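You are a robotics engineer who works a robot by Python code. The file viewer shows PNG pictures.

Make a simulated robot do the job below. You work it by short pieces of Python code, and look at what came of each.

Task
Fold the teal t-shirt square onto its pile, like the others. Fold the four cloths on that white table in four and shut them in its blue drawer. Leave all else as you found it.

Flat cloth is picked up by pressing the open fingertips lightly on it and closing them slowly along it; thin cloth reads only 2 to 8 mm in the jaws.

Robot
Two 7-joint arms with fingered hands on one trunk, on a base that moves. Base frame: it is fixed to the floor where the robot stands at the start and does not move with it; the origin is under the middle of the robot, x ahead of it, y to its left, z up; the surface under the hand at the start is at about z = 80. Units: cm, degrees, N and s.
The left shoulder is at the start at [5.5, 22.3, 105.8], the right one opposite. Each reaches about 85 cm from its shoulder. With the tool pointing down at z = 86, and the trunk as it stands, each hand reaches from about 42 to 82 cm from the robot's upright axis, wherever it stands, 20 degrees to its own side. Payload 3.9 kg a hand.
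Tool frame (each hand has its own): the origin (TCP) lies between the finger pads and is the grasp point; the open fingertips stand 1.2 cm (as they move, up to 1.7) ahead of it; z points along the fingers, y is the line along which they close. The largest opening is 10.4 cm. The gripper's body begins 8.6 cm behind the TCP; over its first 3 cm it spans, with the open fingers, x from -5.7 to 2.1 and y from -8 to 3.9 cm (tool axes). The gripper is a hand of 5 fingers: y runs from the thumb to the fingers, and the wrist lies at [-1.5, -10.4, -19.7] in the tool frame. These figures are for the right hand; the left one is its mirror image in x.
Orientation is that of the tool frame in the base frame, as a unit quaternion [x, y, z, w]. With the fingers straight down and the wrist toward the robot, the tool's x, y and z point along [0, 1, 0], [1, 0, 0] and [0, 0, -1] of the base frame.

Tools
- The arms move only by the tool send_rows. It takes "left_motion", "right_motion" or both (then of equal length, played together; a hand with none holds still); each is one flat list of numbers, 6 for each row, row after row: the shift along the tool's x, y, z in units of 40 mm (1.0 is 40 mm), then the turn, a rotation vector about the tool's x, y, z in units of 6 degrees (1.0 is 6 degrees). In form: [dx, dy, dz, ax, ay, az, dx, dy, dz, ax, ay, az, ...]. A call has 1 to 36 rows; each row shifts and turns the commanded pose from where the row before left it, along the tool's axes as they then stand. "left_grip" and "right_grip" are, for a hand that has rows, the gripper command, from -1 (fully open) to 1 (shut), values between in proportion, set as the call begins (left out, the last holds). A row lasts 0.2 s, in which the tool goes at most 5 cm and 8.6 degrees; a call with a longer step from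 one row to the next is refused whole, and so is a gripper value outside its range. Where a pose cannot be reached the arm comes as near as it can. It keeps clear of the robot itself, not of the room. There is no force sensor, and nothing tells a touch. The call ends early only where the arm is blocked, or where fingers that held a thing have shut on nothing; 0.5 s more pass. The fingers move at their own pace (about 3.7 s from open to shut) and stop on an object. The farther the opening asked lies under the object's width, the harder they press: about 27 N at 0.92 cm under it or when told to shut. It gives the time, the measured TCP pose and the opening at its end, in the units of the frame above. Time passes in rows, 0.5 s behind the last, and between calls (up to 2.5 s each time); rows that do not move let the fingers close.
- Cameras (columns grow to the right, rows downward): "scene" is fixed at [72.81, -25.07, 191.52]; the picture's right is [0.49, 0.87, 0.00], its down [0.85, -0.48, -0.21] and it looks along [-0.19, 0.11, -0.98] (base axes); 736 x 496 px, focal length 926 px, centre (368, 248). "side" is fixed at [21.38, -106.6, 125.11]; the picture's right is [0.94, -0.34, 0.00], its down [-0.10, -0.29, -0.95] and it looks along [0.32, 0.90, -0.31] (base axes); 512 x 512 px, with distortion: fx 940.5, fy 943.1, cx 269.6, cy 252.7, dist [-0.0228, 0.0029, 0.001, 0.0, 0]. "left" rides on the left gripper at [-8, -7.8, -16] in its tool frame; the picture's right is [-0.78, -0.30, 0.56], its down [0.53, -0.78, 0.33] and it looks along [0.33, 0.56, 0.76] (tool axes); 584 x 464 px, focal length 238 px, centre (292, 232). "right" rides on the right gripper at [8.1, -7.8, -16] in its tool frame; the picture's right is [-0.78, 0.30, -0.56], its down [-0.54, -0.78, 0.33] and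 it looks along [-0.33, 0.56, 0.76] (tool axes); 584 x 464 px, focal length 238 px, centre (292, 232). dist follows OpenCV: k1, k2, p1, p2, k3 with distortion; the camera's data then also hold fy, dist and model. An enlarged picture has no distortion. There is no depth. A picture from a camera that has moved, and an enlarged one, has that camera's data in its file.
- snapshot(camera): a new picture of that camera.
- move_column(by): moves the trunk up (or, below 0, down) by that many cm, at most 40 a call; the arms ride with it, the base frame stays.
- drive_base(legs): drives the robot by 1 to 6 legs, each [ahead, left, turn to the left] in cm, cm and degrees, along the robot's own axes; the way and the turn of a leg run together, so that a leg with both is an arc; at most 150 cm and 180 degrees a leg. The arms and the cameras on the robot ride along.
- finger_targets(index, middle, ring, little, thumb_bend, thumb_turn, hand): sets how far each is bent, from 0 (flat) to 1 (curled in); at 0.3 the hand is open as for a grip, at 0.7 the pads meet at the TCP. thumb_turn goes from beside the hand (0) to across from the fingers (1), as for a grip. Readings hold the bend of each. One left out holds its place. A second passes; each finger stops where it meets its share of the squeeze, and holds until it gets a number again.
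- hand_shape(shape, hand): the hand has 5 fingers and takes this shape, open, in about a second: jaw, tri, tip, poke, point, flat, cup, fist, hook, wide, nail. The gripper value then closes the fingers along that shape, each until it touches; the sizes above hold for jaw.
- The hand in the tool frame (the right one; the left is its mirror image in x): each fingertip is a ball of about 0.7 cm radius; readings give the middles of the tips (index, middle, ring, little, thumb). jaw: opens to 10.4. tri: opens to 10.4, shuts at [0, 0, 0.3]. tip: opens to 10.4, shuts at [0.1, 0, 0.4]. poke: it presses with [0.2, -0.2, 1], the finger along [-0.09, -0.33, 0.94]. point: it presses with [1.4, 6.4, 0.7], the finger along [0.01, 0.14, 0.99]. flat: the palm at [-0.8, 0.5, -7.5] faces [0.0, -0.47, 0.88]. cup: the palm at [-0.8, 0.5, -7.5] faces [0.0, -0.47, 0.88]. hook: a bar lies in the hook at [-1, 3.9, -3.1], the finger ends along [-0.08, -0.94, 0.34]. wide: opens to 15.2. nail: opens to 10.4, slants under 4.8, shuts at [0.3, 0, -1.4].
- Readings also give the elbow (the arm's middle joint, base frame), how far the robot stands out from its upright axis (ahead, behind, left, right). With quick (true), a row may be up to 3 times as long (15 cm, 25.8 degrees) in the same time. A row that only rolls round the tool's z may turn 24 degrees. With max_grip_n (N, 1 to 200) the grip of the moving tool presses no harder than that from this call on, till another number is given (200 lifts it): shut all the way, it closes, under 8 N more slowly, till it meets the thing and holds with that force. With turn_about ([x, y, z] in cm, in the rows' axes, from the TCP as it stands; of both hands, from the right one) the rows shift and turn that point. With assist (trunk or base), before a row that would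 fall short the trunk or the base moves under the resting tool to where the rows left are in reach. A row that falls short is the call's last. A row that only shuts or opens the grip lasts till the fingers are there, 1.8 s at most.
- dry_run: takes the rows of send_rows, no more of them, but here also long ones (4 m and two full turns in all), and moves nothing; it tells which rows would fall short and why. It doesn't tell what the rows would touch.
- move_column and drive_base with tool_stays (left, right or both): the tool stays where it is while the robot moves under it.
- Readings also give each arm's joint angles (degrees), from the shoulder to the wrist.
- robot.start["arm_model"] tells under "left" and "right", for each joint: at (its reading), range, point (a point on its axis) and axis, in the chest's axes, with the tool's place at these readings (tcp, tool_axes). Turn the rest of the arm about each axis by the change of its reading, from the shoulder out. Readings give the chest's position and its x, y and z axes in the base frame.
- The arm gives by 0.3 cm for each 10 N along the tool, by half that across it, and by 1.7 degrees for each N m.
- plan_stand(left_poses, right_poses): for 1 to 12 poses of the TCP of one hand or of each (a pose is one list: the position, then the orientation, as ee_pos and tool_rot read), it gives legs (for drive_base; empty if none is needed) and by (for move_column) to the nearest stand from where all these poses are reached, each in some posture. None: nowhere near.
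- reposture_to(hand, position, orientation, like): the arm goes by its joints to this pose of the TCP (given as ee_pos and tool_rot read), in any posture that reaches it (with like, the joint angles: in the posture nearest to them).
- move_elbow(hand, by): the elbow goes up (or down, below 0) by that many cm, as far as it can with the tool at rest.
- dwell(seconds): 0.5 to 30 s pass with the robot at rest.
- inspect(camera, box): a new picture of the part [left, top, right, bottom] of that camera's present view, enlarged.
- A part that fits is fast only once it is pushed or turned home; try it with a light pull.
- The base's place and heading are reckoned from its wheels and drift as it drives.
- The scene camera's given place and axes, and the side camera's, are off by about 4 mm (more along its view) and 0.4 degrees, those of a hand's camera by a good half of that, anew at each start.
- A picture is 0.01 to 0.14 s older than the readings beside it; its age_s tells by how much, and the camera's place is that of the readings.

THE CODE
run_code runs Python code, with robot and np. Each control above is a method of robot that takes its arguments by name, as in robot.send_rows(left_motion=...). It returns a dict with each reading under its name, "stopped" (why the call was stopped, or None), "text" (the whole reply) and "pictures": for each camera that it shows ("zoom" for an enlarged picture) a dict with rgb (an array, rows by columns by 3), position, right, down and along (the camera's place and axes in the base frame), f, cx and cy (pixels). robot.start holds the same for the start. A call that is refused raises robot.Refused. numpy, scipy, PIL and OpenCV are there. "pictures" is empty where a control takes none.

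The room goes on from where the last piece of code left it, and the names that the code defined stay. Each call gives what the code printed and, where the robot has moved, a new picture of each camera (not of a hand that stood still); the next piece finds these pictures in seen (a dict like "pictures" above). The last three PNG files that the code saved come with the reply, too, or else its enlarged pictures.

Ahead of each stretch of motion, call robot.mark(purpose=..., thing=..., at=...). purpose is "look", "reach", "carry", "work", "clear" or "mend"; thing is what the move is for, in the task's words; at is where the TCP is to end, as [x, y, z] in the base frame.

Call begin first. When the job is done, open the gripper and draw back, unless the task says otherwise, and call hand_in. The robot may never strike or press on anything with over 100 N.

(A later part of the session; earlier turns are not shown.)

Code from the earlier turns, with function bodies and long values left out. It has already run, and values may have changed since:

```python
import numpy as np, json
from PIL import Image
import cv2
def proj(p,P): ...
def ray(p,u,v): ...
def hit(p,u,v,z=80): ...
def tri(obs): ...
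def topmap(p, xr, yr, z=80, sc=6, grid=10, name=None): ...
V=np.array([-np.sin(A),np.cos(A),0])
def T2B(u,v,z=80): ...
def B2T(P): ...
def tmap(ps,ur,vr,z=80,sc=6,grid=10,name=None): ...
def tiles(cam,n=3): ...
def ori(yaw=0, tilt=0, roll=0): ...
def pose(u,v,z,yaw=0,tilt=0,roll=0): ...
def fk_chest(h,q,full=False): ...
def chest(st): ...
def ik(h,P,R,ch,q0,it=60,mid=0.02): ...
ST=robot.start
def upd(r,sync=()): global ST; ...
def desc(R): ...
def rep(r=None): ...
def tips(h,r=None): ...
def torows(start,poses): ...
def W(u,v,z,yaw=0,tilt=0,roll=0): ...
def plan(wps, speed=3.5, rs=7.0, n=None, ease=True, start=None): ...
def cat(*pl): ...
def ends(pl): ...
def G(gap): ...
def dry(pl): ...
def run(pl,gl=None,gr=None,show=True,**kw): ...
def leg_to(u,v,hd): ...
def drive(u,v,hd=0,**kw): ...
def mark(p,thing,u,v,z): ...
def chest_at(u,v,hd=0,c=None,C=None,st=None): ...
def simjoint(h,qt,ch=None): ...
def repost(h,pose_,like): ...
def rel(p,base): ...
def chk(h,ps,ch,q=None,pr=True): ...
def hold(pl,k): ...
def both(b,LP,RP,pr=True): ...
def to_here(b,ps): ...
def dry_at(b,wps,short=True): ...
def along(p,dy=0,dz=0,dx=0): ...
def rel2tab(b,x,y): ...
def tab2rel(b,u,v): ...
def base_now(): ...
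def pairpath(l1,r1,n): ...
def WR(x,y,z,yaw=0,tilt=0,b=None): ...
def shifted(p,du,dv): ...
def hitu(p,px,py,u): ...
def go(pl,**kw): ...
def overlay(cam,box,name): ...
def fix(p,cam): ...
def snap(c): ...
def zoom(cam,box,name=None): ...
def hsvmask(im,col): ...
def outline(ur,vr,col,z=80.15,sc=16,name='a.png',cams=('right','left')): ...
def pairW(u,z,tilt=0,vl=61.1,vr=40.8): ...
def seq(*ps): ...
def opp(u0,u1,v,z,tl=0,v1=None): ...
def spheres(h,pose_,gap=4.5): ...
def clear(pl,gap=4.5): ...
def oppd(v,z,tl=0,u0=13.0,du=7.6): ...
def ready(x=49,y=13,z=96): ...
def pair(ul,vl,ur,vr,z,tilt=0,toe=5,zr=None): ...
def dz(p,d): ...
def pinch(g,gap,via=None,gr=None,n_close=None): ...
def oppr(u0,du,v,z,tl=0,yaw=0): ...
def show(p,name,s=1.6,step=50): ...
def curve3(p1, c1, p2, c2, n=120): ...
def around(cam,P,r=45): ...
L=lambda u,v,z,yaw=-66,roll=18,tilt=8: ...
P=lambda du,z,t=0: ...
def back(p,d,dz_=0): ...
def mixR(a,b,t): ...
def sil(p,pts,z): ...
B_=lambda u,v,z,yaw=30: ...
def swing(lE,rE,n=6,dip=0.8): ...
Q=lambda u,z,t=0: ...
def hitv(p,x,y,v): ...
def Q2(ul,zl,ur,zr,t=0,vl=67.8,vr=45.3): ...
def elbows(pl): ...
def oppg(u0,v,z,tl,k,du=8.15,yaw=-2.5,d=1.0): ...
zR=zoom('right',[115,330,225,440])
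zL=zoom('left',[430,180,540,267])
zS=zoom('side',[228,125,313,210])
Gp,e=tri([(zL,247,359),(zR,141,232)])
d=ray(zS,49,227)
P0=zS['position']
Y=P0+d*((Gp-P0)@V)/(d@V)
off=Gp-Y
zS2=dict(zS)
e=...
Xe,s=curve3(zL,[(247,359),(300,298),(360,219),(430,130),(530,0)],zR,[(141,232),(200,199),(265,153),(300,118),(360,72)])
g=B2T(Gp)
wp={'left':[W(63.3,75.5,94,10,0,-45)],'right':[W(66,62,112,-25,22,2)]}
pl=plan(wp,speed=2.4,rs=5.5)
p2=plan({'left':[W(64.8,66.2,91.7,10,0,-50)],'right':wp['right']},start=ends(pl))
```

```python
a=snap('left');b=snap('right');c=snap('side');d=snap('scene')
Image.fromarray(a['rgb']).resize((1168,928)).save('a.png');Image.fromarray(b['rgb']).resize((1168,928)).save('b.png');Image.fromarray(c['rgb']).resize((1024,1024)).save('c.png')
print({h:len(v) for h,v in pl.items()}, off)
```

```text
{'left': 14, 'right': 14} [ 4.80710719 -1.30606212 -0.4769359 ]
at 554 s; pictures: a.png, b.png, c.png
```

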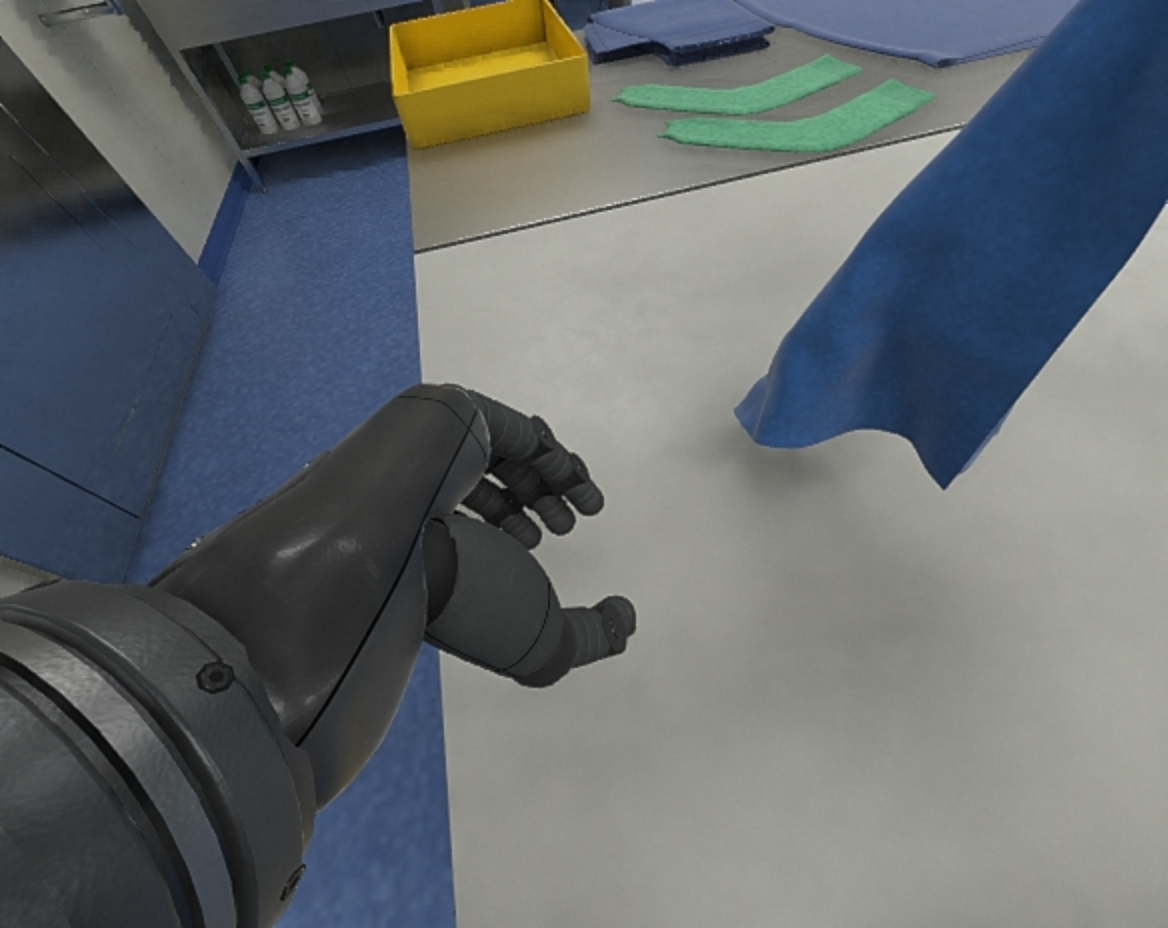

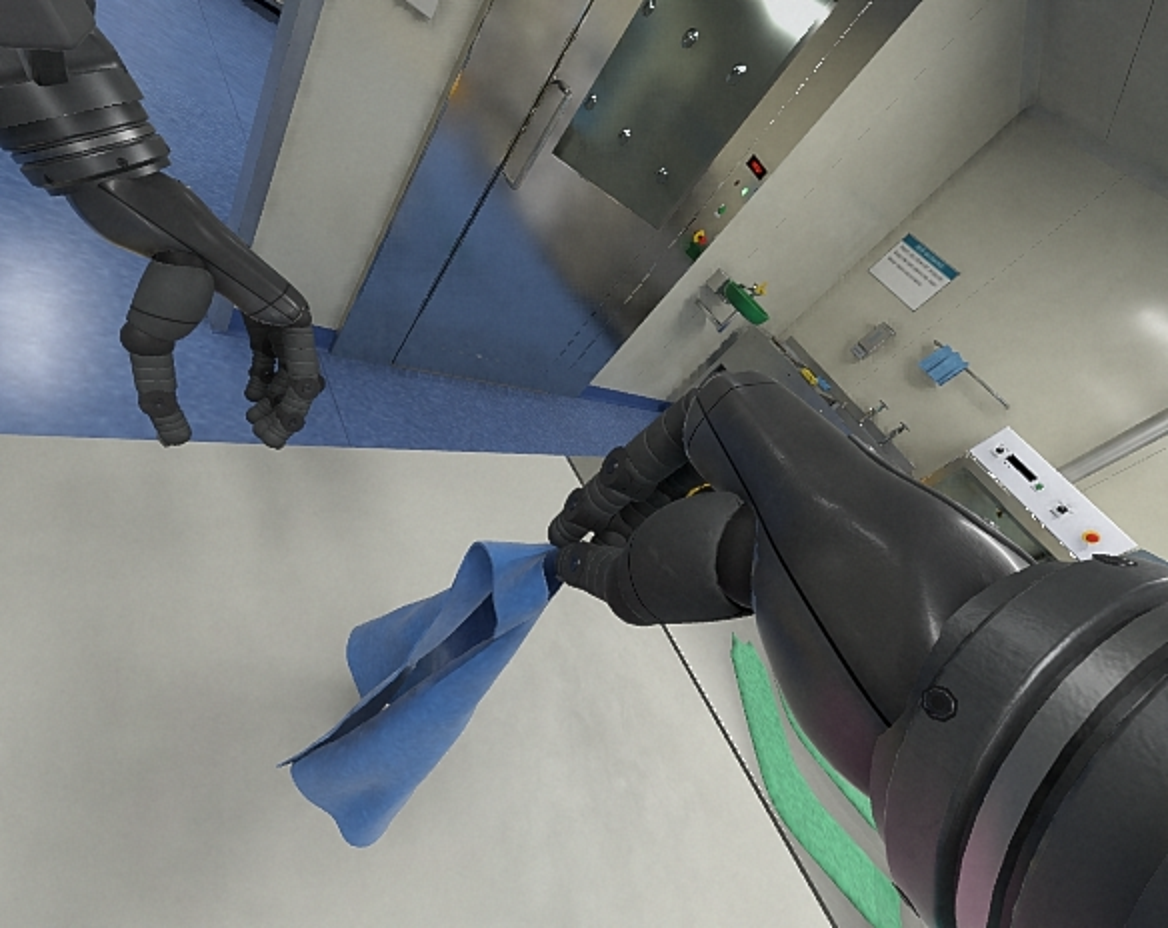

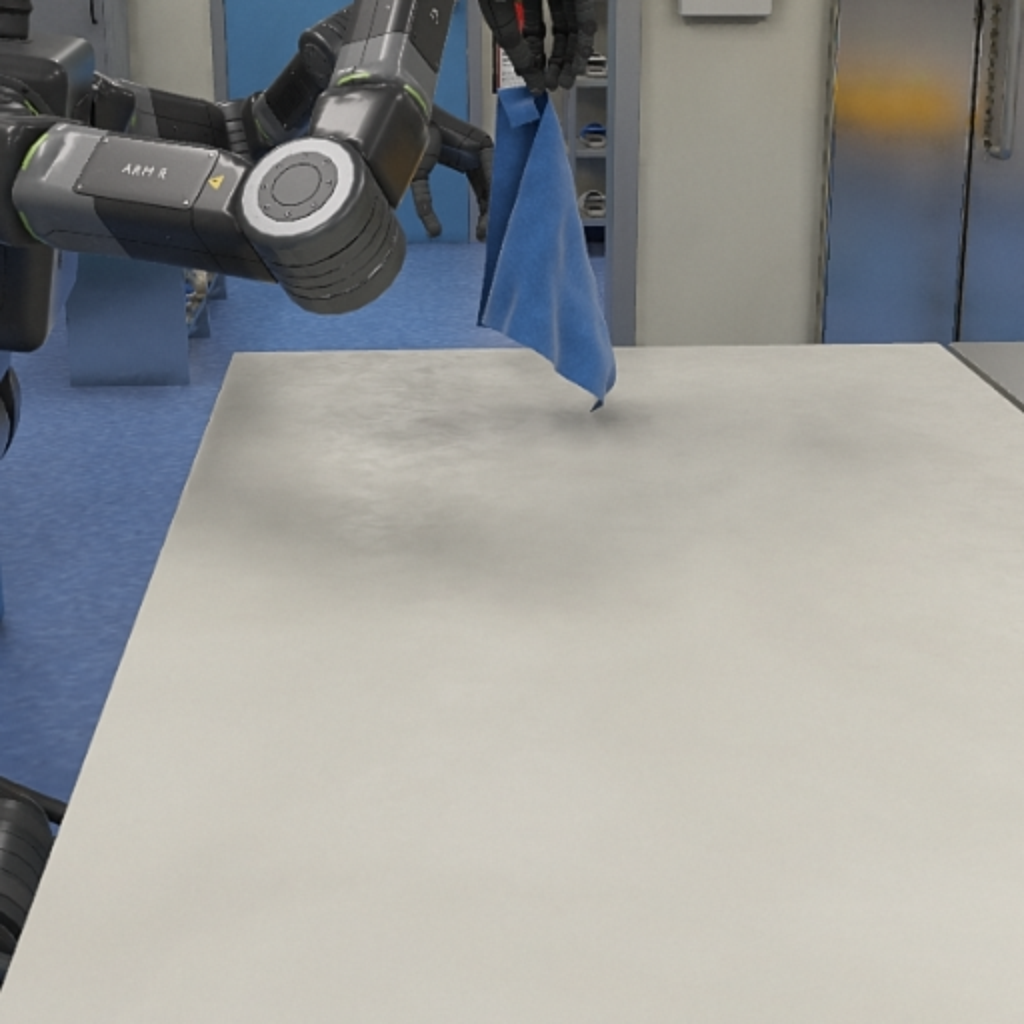

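```python
print({h:(B2T(v[-1][0]).round(1)) for h,v in pl.items()});print(dry(pl));print(clear(pl,3.5));elbows(pl)
mark('reach','blue cloth',63.3,75.5,94)
go(pl,gl=3.5)
a=snap('left');b=snap('right');c=around('side',(65,65,95),90)
show(a,'a.png',2);show(b,'b.png',2);show(c,'c.png')
```

```text
{'left': array([63.3, 75.5, 94. ]), 'right': array([ 66.,  62., 112.])}
every row is in reach
left fingertips at the last pose, as now bent (base frame): [[83.3, 55.3, 94.1], [83.5, 56.5, 92.9], [83.6, 57.9, 92.1], [84.0, 59.8, 91.8], [78.3, 56.3, 93.7]]
right fingertips at the last pose, as now bent (base frame): [[80.9, 42.8, 111.7], [79.5, 41.5, 111.7], [78.2, 40.4, 111.9], [76.9, 39.4, 113.0], [79.7, 42.7, 111.5]]
[20.6 19.9 18.4 16.9 15.4 14.  12.7 11.4 10.4  9.5  8.8  8.4  8.3  8.3]
left lowest elbow [ 43. 115.  95.] [ 70.  43. -56. 129.  44. -71. 102.]
right lowest elbow [ 44.  27. 109.] [ 141.   24. -100.  109.   71.  -99.  101.]
t 557.3 stopped None | base [14.3 71.7] -0.4 chest [34.28, 65.09, 106.86] [0.9523, -0.2648, -0.152] [-18.7, 20.5] [54.0, 42.0, 51.0, 40.0]
  left [63.33 75.56 93.97] cmd [63.3 75.5 94. ] dR 0.1 gap 3.46 q [67, 42, -52, 129, 44, -73, 100] el [ 42. 115.  94.]
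  right [ 66.    62.05 112.02] cmd [ 66.  62. 112.] dR 0.2 gap 0.0 q [123, 24, -79, 109, 57, -115, 93] el [ 47.  38. 119.]
at 558 s; pictures: scene, right, left, side, a.png, b.png, c.png
```

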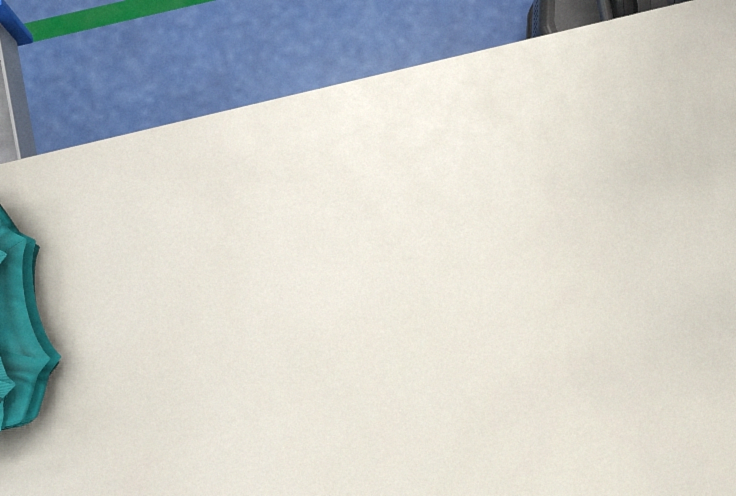

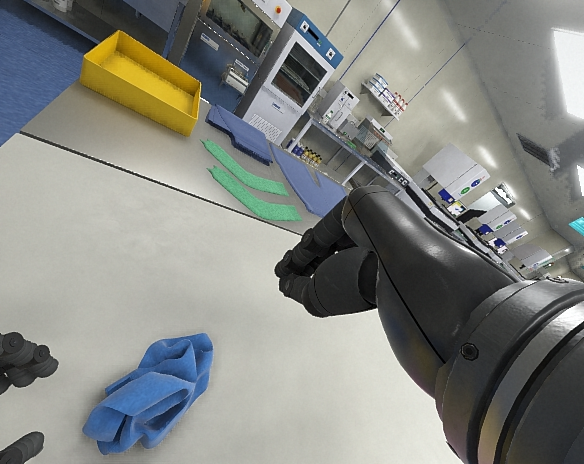

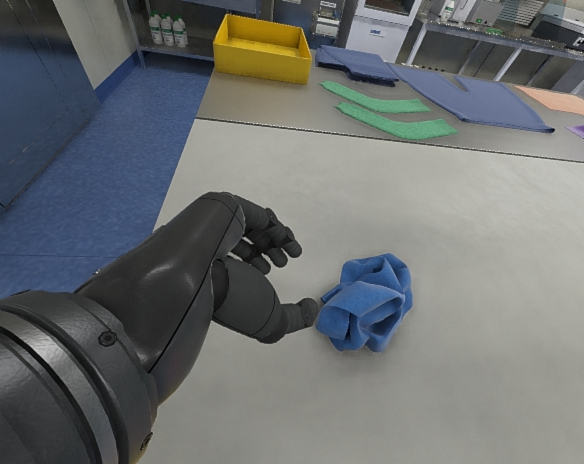

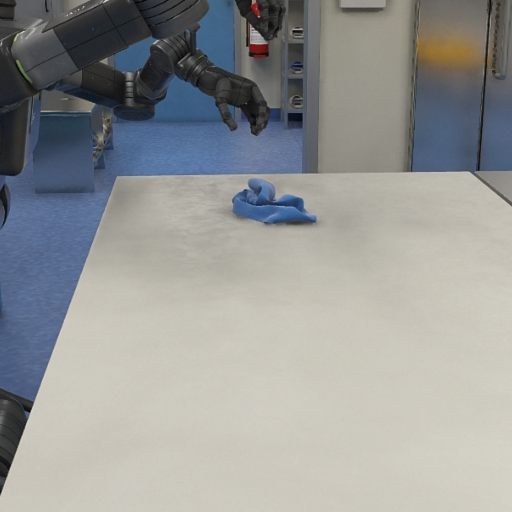

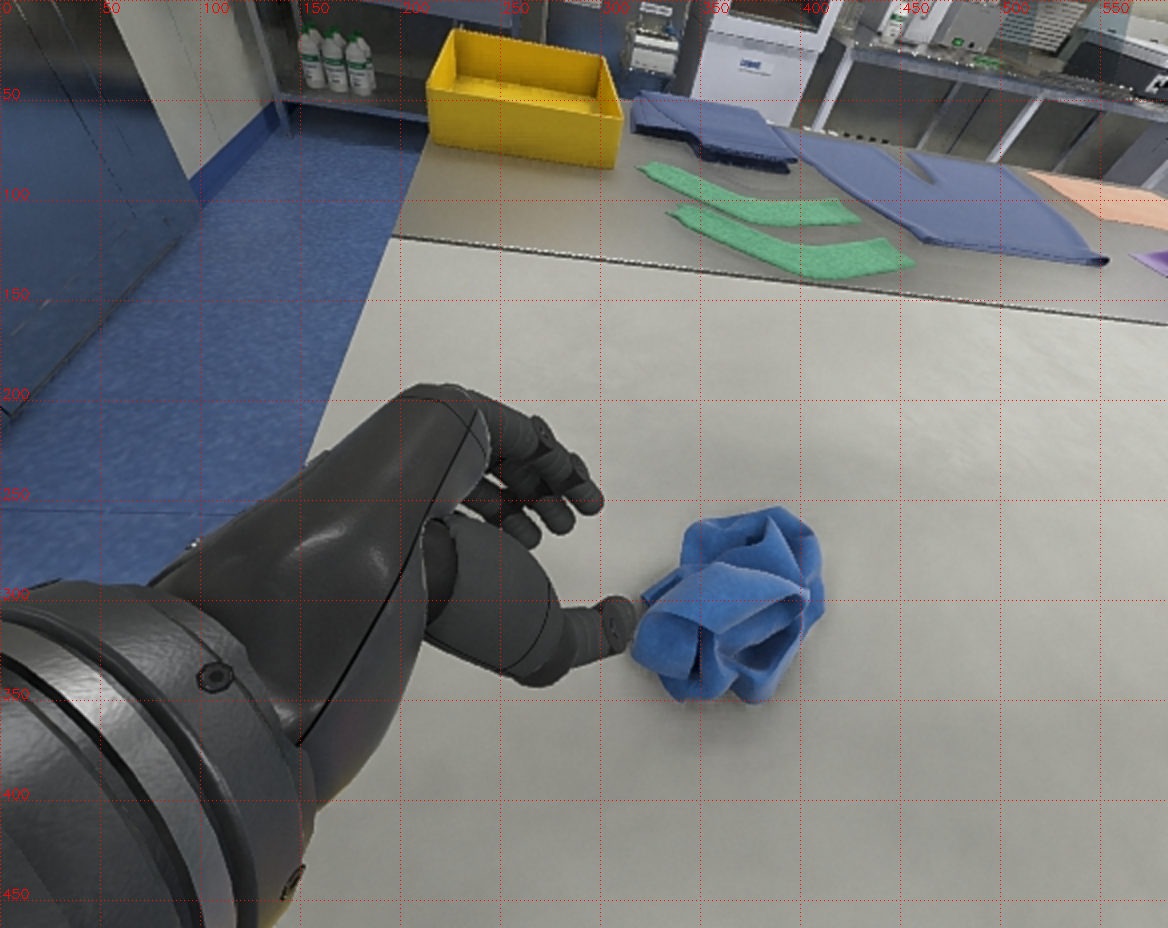

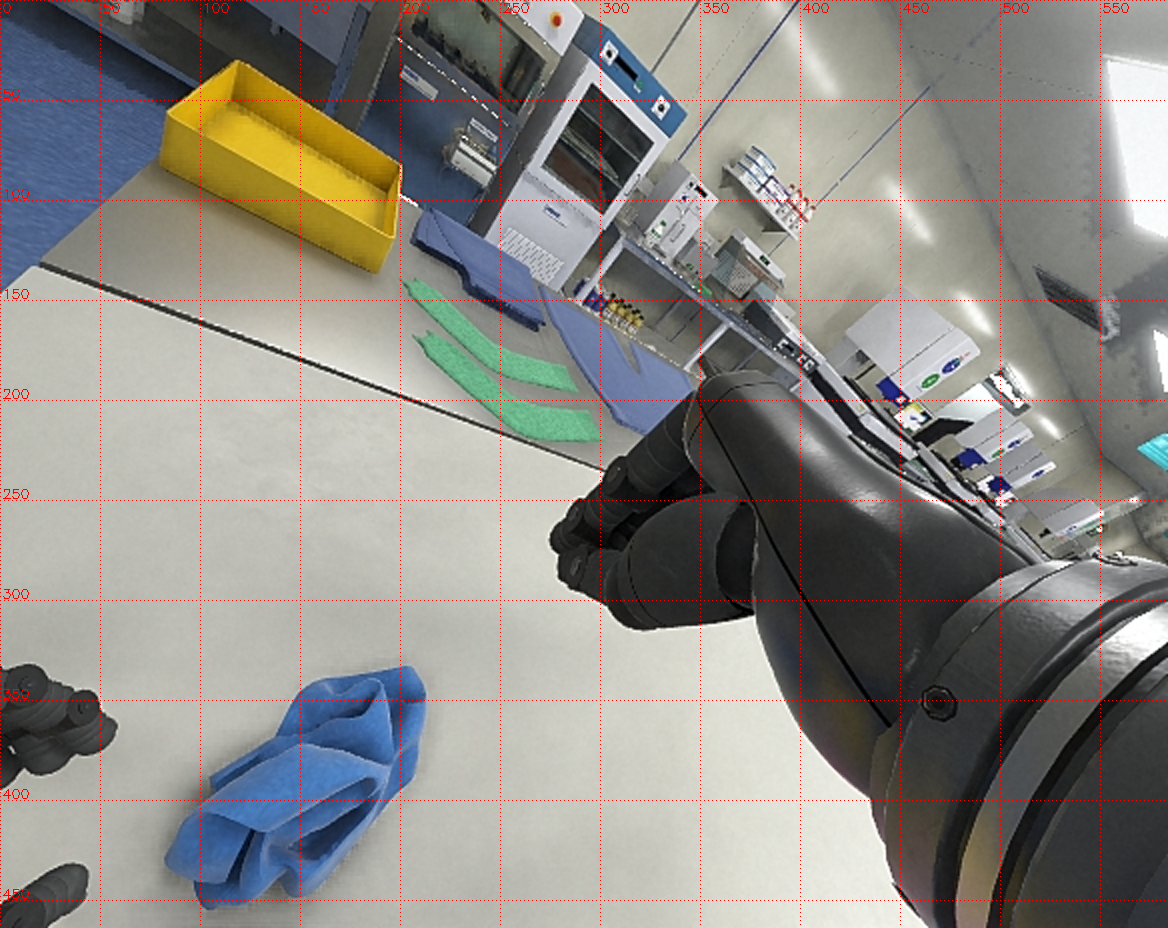

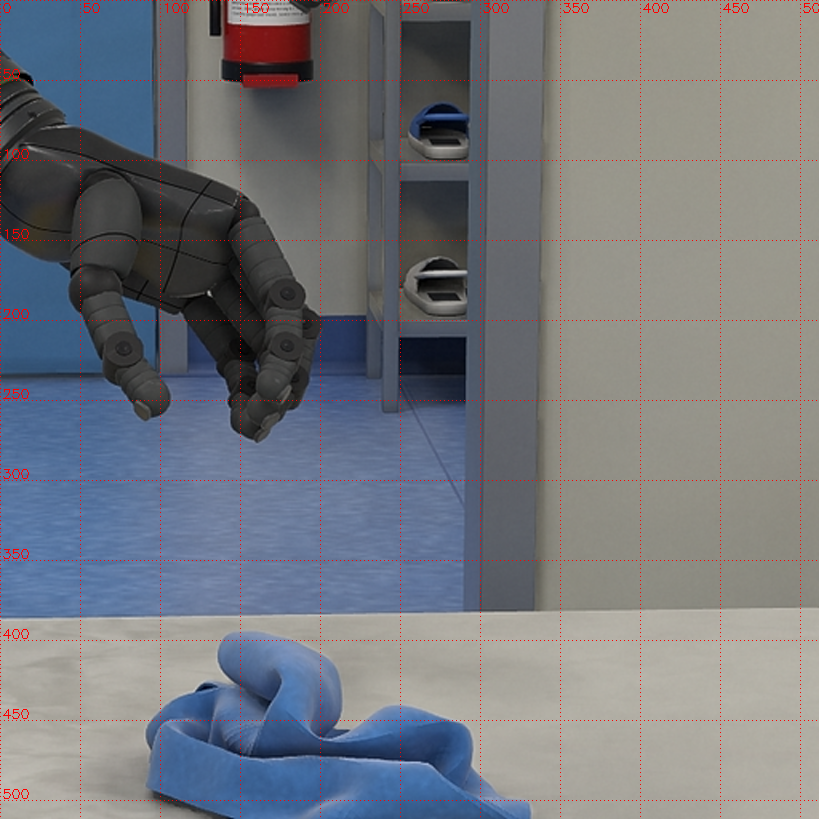

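```python
a=zoom('left',[298,242,438,354]);b=zoom('right',[65,325,230,456]);c=zoom('side',[225,155,325,255])
show(a,'a.png',2);show(b,'b.png',2);show(c,'c.png',2)
c['position']=c['position']+off
```

```text
at 558 s; pictures: a.png, b.png, c.png
```

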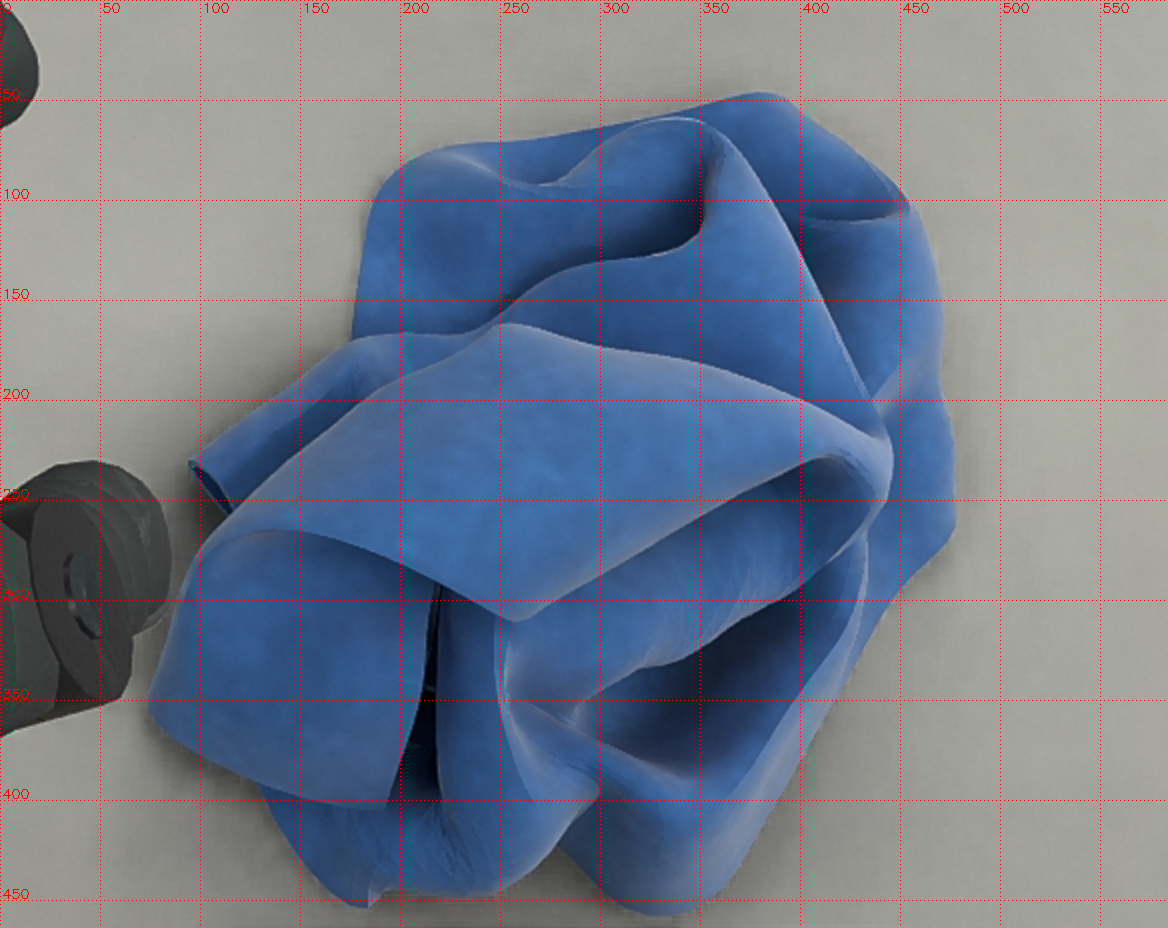

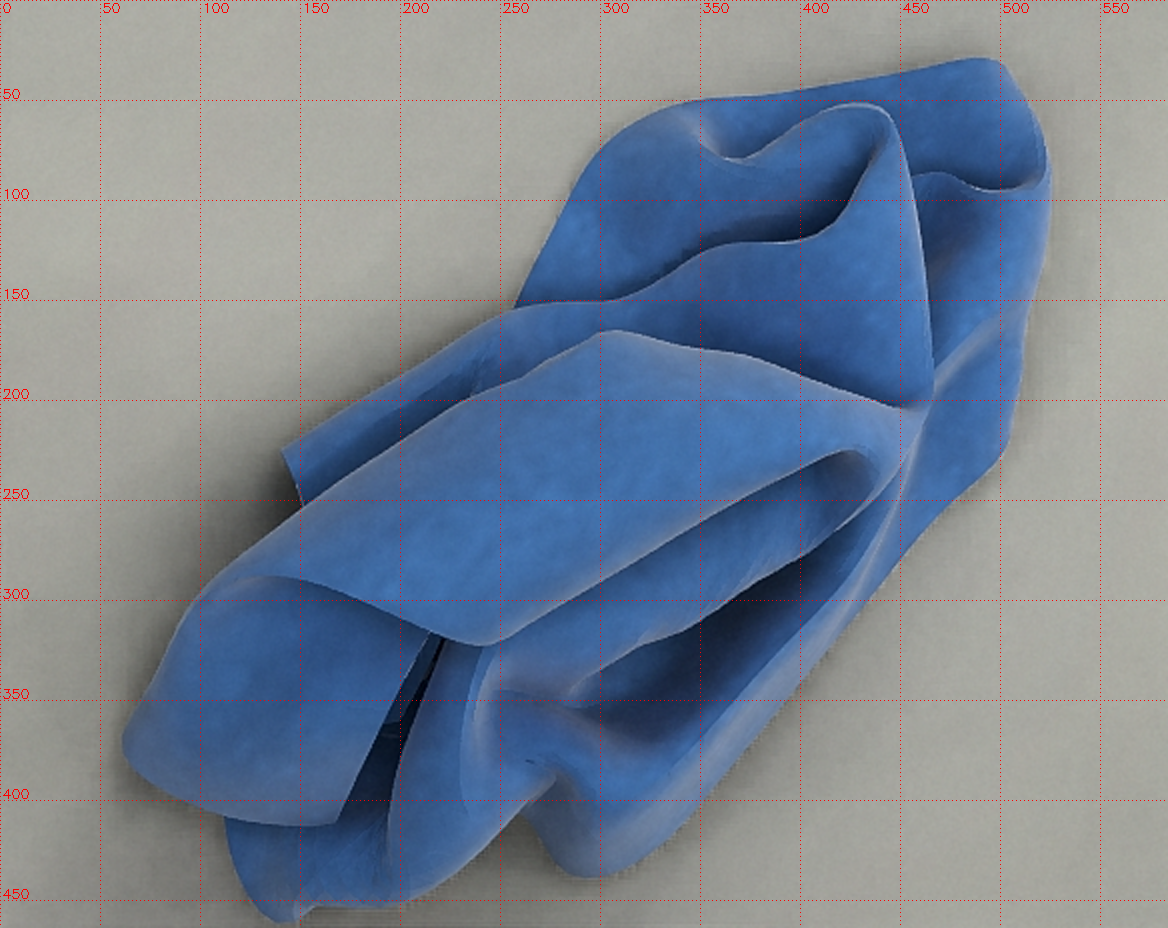

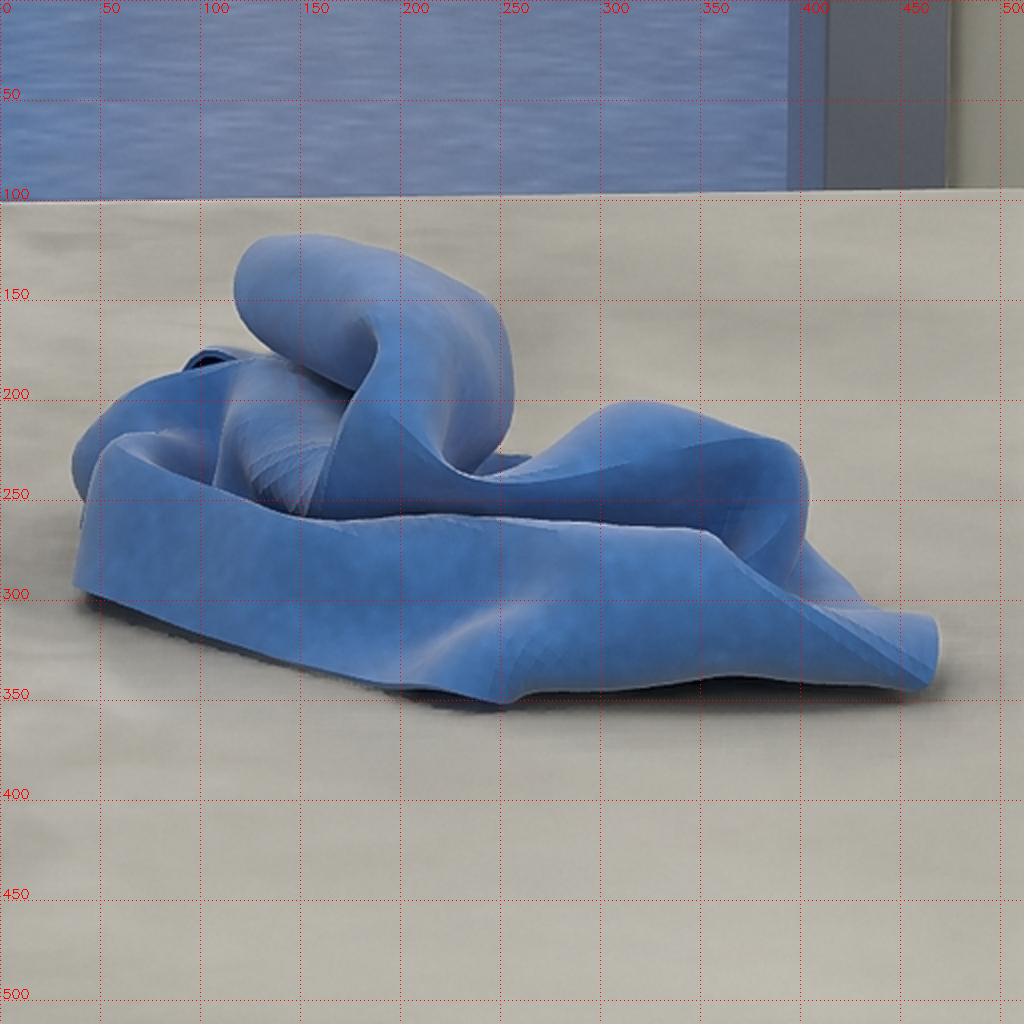

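```python
pts={'E':((192,404),(168,412)),'knee':((75,352),(62,372)),'arch':((140,264),(138,288)),'tip2':((258,310),(243,322)),'top':((255,162),(305,165)),'cross':((220,292),(216,316)),'roll':((94,231),(141,226)),'low':((182,453),(143,461)),'fold':((415,227),(424,224)),'hump':((340,58),(430,51)),'nr':((330,457),(295,438)),'notch':((298,397),(278,385))}
for k,(p,q) in pts.items():
    X,e=tri([(a,*p),(b,*q)]);print(k,B2T(X).round(1),e,proj(c,X)[0].round())
print(B2T(a['position']),B2T(b['position']))
X,s=curve3(a,[(192,404),(160,402),(130,393),(100,378),(80,364),(75,350),(85,315),(98,282),(115,268),(140,264),(175,271),(220,292),(245,305),(258,310)],b,[(168,412),(140,412),(113,408),(85,396),(66,383),(62,370),(76,338),(95,303),(115,291),(138,288),(170,296),(205,312),(230,321),(243,322)])
for i in range(0,len(X),10):print(X[i].round(1),s[i].round(1))
Image.fromarray(np.hstack([tmap(a,(55,80),(52,78),z=82,sc=22,grid=5),tmap(b,(55,80),(52,78),z=82,sc=22,grid=5)])).save('a.png')
```

```text
E [61.3 67.2 80. ] [np.float64(0.13), np.float64(0.13)] [ 84. 272.]
knee [63.2 70.4 79.4] [np.float64(0.19), np.float64(0.19)] [134. 262.]
arch [64.5 69.2 83.5] [np.float64(0.13), np.float64(0.13)] [171. 158.]
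tip2 [62.9 66.  83.6] [np.float64(0.1), np.float64(0.1)] [131. 178.]
top [67.7 64.4 83.3] [np.float64(0.12), np.float64(0.12)] [273. 197.]
cross [63.4 66.9 83.6] [np.float64(0.27), np.float64(0.27)] [143. 172.]
roll [67.4 68.8 79. ] [np.float64(0.15), np.float64(0.15)] [252. 281.]
low [60.2 67.5 79. ] [np.float64(0.09), np.float64(0.09)] [ 52. 296.]
fold [64.9 60.  83.9] [np.float64(0.16), np.float64(0.16)] [201. 213.]
hump [72.1 59.2 82.4] [np.float64(0.08), np.float64(0.08)] [416. 256.]
nr [59.5 63.  79.4] [np.float64(0.07), np.float64(0.07)] [ 39. 319.]
notch [61.1 63.9 80.4] [np.float64(0.07), np.float64(0.07)] [ 85. 284.]
[ 54.91024794  79.75476622 111.13617827] [ 57.113938    74.46342394 123.99355886]
[61.3 67.3 80.1] 0.0
[61.3 68.1 80.9] 1.6
[61.7 68.8 80.1] 2.7
[62.2 69.5 79.7] 3.7
[62.9 70.2 79.1] 4.9
[63.8 70.1 78.1] 6.3
[64.4 70.  79. ] 7.7
[64.9 69.8 79.9] 8.9
[64.4 70.1 83.4] 12.3
[64.2 69.8 84.7] 13.9
[64.2 69.  84.4] 14.8
[63.8 68.2 84.6] 15.7
[63.3 67.5 84.6] 16.6
[62.9 66.6 84.4] 17.6
at 558 s; pictures: a.png
```

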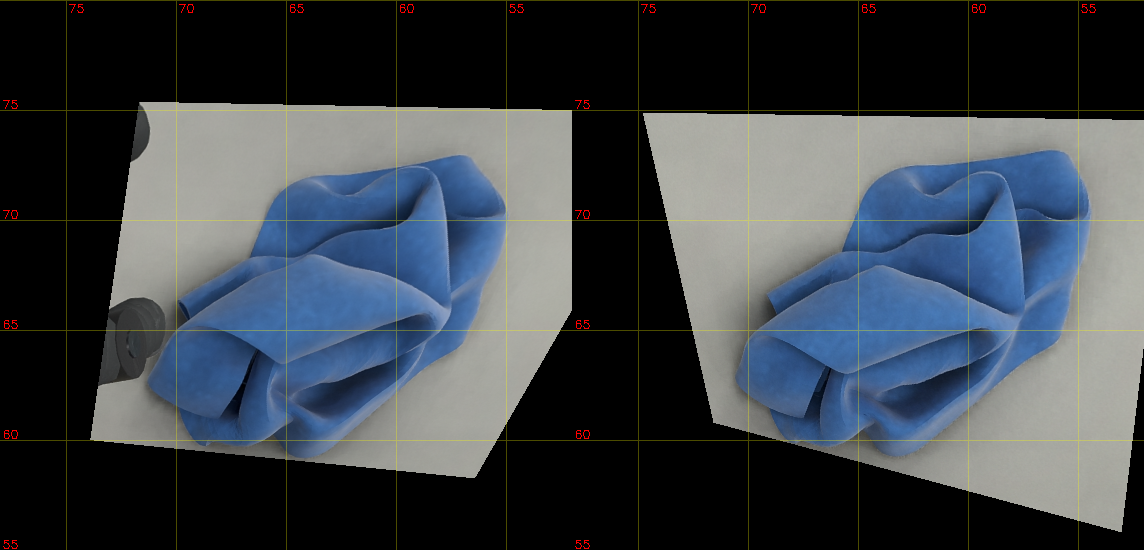

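```python
im=cv2.resize(c['rgb'],None,fx=2,fy=2,interpolation=cv2.INTER_CUBIC).copy()
for k,(p,q) in pts.items():
    L=[proj(c,hit(a,*p,z))[0]*2 for z in (80,81,82,83,84,85,86)]
    for i,l in enumerate(L): cv2.circle(im,tuple(int(x) for x in l),3 if i else 5,(255,0,0) if i%2==0 else (255,255,0),-1)
    cv2.putText(im,k,tuple(int(x) for x in L[-1]),0,.6,(0,0,0),2)
Image.fromarray(im).save('c.png')
c2=zoom('side',[228,172,278,222]);show(c2,'b.png',2);c2['position']=c2['position']+off
```

```text
at 558 s; pictures: c.png, b.png
```

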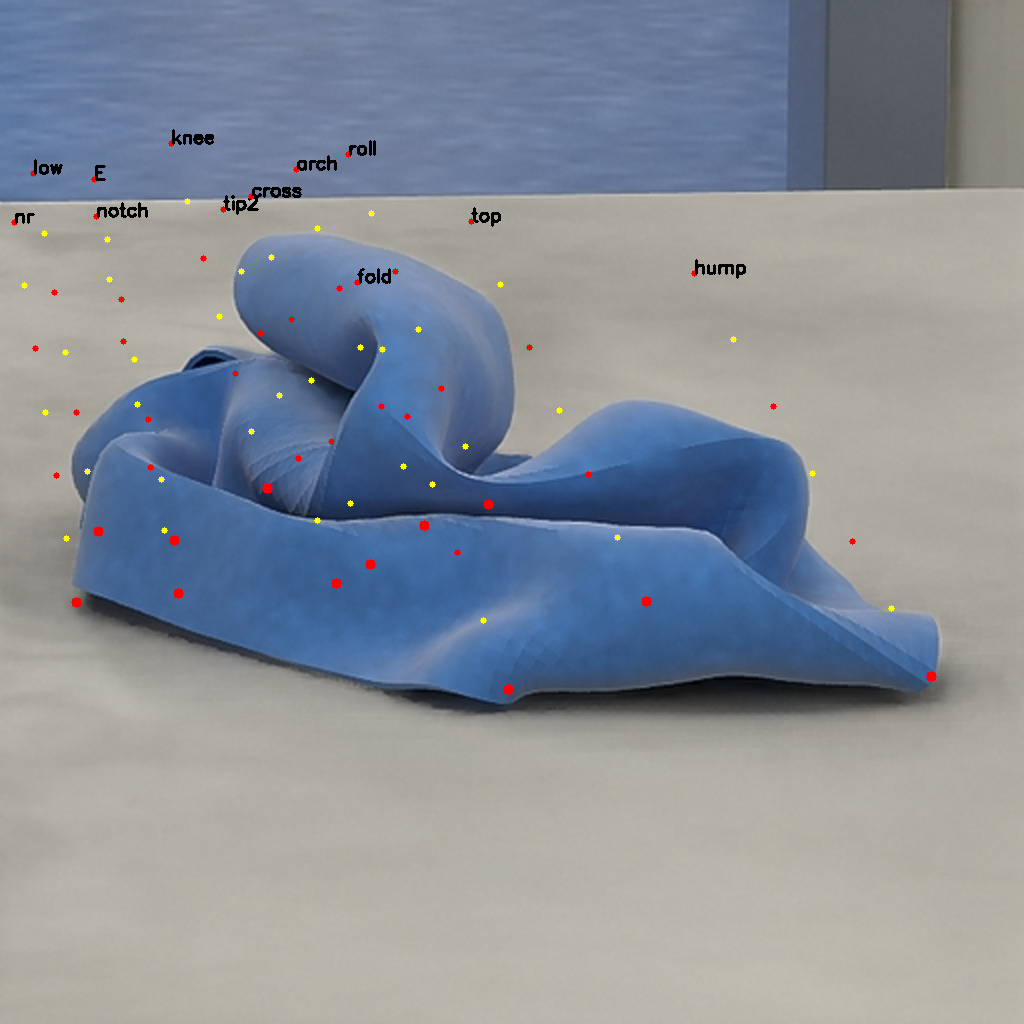

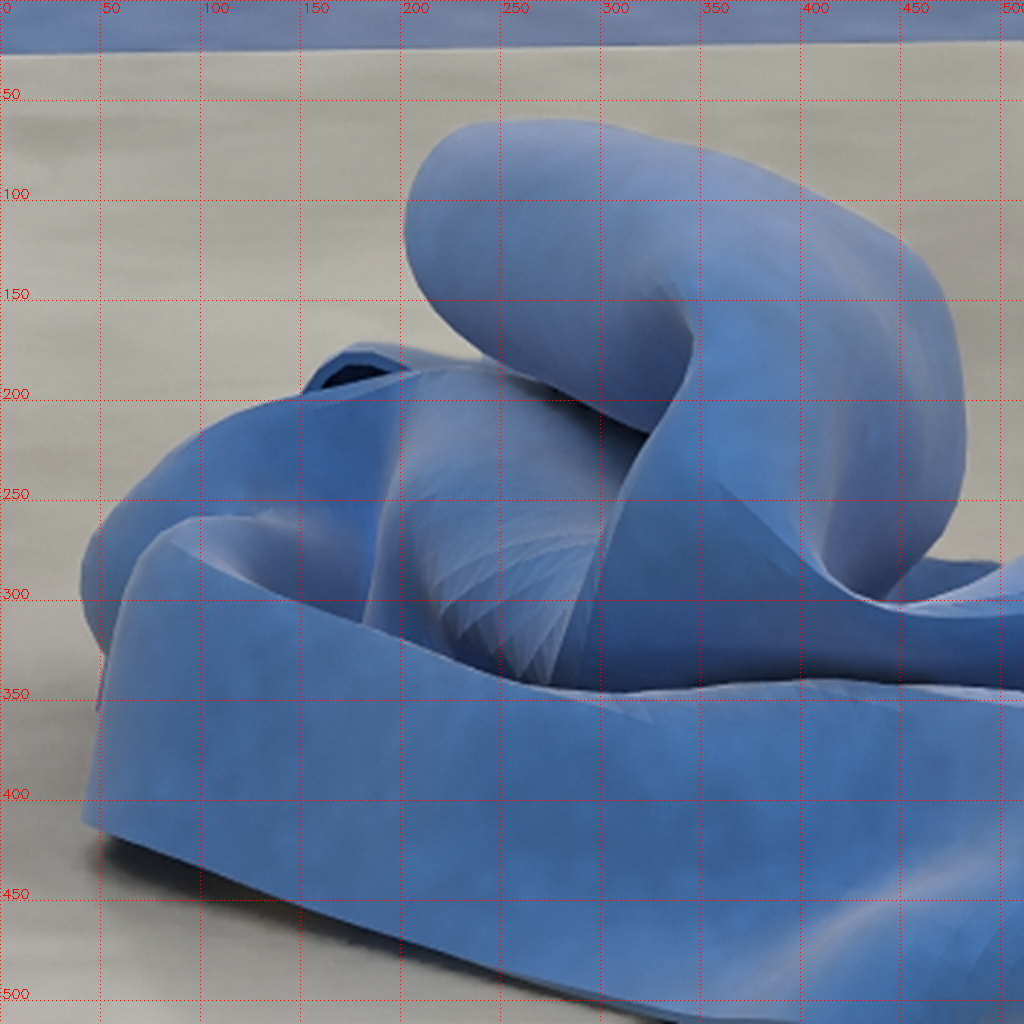

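```python
gL=W(64.2,70.3,83.1,55,-5,-38)
pre=back(gL,6.5)
print(B2T(pre[0]).round(1))
wR=W(58,46,96,5,0,25)
pl=plan({'left':[W(61.5,74.5,91.5,35,-2,-42),pre],'right':[W(62,52,106,-8,12,12),wR]},speed=3.5,rs=7)
print(len(pl['left']),dry(pl));print(clear(pl,3.5));elbows(pl)
p2=cat(pl,plan({'left':[gL],'right':[wR]},start=ends(pl)));print(dry(p2));elbows(p2)
```

```text
[61.2 73.  88.2]
9 every row is in reach
left fingertips at the last pose, as now bent (base frame): [[80.6, 55.4, 88.0], [79.7, 56.4, 87.0], [78.6, 57.5, 86.3], [77.6, 59.1, 86.3], [76.3, 52.5, 88.1]]
right fingertips at the last pose, as now bent (base frame): [[68.3, 29.9, 95.9], [68.3, 28.3, 95.1], [68.1, 26.6, 94.8], [67.8, 24.8, 95.2], [67.5, 29.2, 95.6]]
[ 9.  10.5 12.1 13.7 15.4 17.  18.3 19.3 19.8]
left lowest elbow [ 43. 115.  95.] [  86.   18.  -83.  125.   35. -115.  160.]
right lowest elbow [ 25.  17. 106.] [ 81.  83. -56. 125.  91. -61.  46.]
every row is in reach
left fingertips at the last pose, as now bent (base frame): [[82.8, 52.0, 82.9], [81.9, 53.0, 81.9], [80.9, 54.1, 81.2], [79.8, 55.7, 81.2], [78.5, 49.2, 83.0]]
right fingertips at the last pose, as now bent (base frame): [[68.3, 29.9, 95.9], [68.3, 28.3, 95.1], [68.1, 26.6, 94.8], [67.8, 24.8, 95.2], [67.5, 29.2, 95.6]]
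left lowest elbow [33. 85. 77.] [  29.  -13.  -39.  114.  -35. -104.   92.]
right lowest elbow [ 26.  17. 105.] [ 75.  82. -50. 125.  91. -62.  46.]
at 558 s; pictures: scene, side
```

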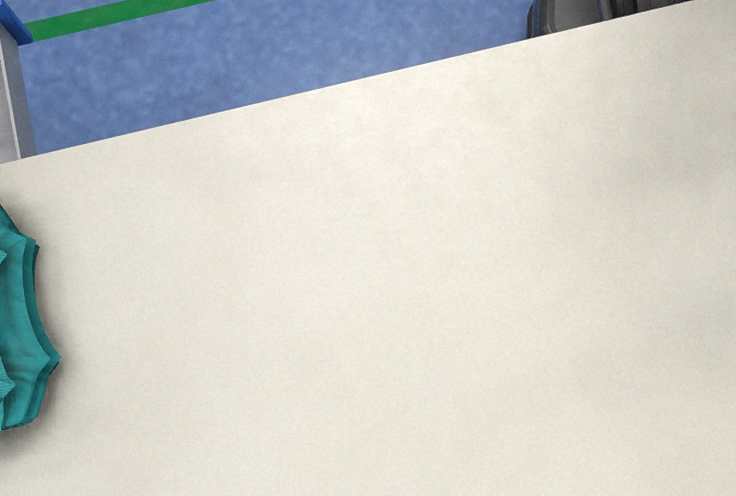

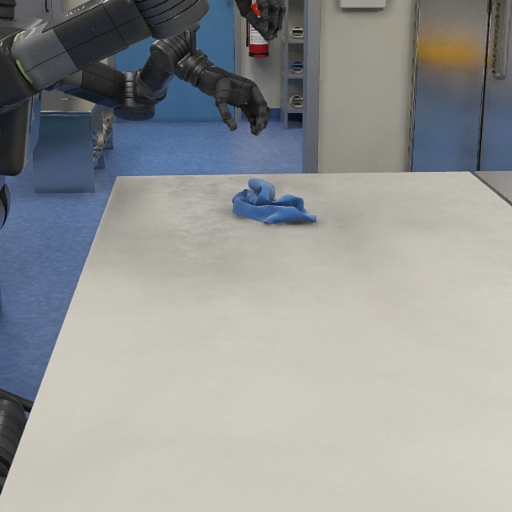

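```python
b0=base_now();print(b0)
def sim(b,h,poses,mid=True):
    q=np.array(ST[h+'_joint angles']);out=[]
    for P_,R_ in to_here(b,poses):
        q,e,a_,el=ik(h,P_,R_,chest(ST),q)
        el=B2T(el)+np.array([b[0]-b0[0],b[1]-b0[1],0]);out.append((q.round(),round(e,1),round(a_,1),el.round()))
    return out
for bv in (71.7,60,52):
  for yaw,roll in ((55,-38),(45,-35),(35,-30)):
    g=W(64.2,70.3,83.1,yaw,-5,roll);p=plan({'left':[back(g,6.5),g]})['left']
    o=sim((b0[0],bv,b0[2]),'left',p);print(bv,yaw,roll,o[-1])
```

```text
(np.float64(14.250167750828235), np.float64(71.73580987953822), np.float64(-0.40000000000000036))
71.7 55 -38 (array([  29.,  -13.,  -39.,  114.,  -35., -104.,   92.]), np.float64(0.0), np.float64(0.0), array([33., 85., 77.]))
71.7 45 -35 (array([  49.,    7.,  -54.,  116.,   -2., -110.,  111.]), np.float64(0.0), np.float64(0.0), array([42., 97., 82.]))
71.7 35 -30 (array([ 74.,  21., -76., 116.,  28., -99., 127.]), np.float64(0.0), np.float64(0.0), array([ 49., 104.,  94.]))
60 55 -38 (array([  25.,   -4.,  -24.,  128.,  -24., -103.,   80.]), np.float64(0.0), np.float64(0.0), array([31., 80., 75.]))
60 45 -35 (array([  55.,   35.,  -57.,  128.,   18., -101.,  121.]), np.float64(0.0), np.float64(0.0), array([ 41., 100.,  88.]))
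60 35 -30 (array([ 68.,  42., -68., 126.,  31., -91., 119.]), np.float64(0.0), np.float64(0.0), array([ 43., 103.,  94.]))
52 55 -38 (array([  37.,   36.,  -35.,  132.,    9., -102.,  112.]), np.float64(0.0), np.float64(0.0), array([34., 93., 83.]))
52 45 -35 (array([ 49.,  50., -48., 131.,  25., -91., 117.]), np.float64(0.0), np.float64(0.0), array([36., 98., 90.]))
52 35 -30 (array([ 61.,  56., -59., 128.,  36., -82., 111.]), np.float64(0.0), np.float64(0.0), array([ 36., 101.,  95.]))
at 558 s; pictures: none, as the robot has not moved
```

```python
gL=W(64.4,70.2,83.1,35,-5,-28)
pre=back(gL,6.0)
wR=W(60,47,97,5,0,22)
pl=plan({'left':[pre],'right':[wR]},speed=3.5,rs=7)
print(len(pl['left']));print(clear(pl,3.5));elbows(pl)
mark('mend','blue cloth',*B2T(pre[0]))
go(pl,gl=3.0,gr=3.5)
a=around('left',(64,69,83),50);b=around('right',(64,67,83),40);c=around('side',(64,69,85),40);c['position']=c['position']+off
show(a,'a.png',2);show(b,'b.png',2);show(c,'c.png',2)
```

```text
8
[ 8.3  8.9 10.  11.5 13.4 15.4 17.2 18.1]
left lowest elbow [ 43. 115.  95.] [ 94.  26. -86. 121.  46. -96. 137.]
right lowest elbow [ 29.  18. 106.] [ 88.  77. -61. 122.  88. -66.  49.]
t 560.7 stopped None | base [14.3 71.7] -0.4 chest [34.18, 64.93, 106.92] [0.9525, -0.2646, -0.1509] [-18.7, 20.5] [53.0, 42.0, 40.0, 61.0]
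  left [63.21 72.81 88.3 ] cmd [63.16 72.77 88.38] dR 0.3 gap 3.14 q [75, 22, -66, 121, 33, -108, 121] el [ 49. 104.  94.]
  right [60.03 47.06 96.95] cmd [60. 47. 97.] dR 0.3 gap 3.71 q [102, 78, -77, 123, 89, -63, 50] el [ 28.  18. 107.]
at 561 s; pictures: scene, right, left, side, a.png, b.png, c.png
```

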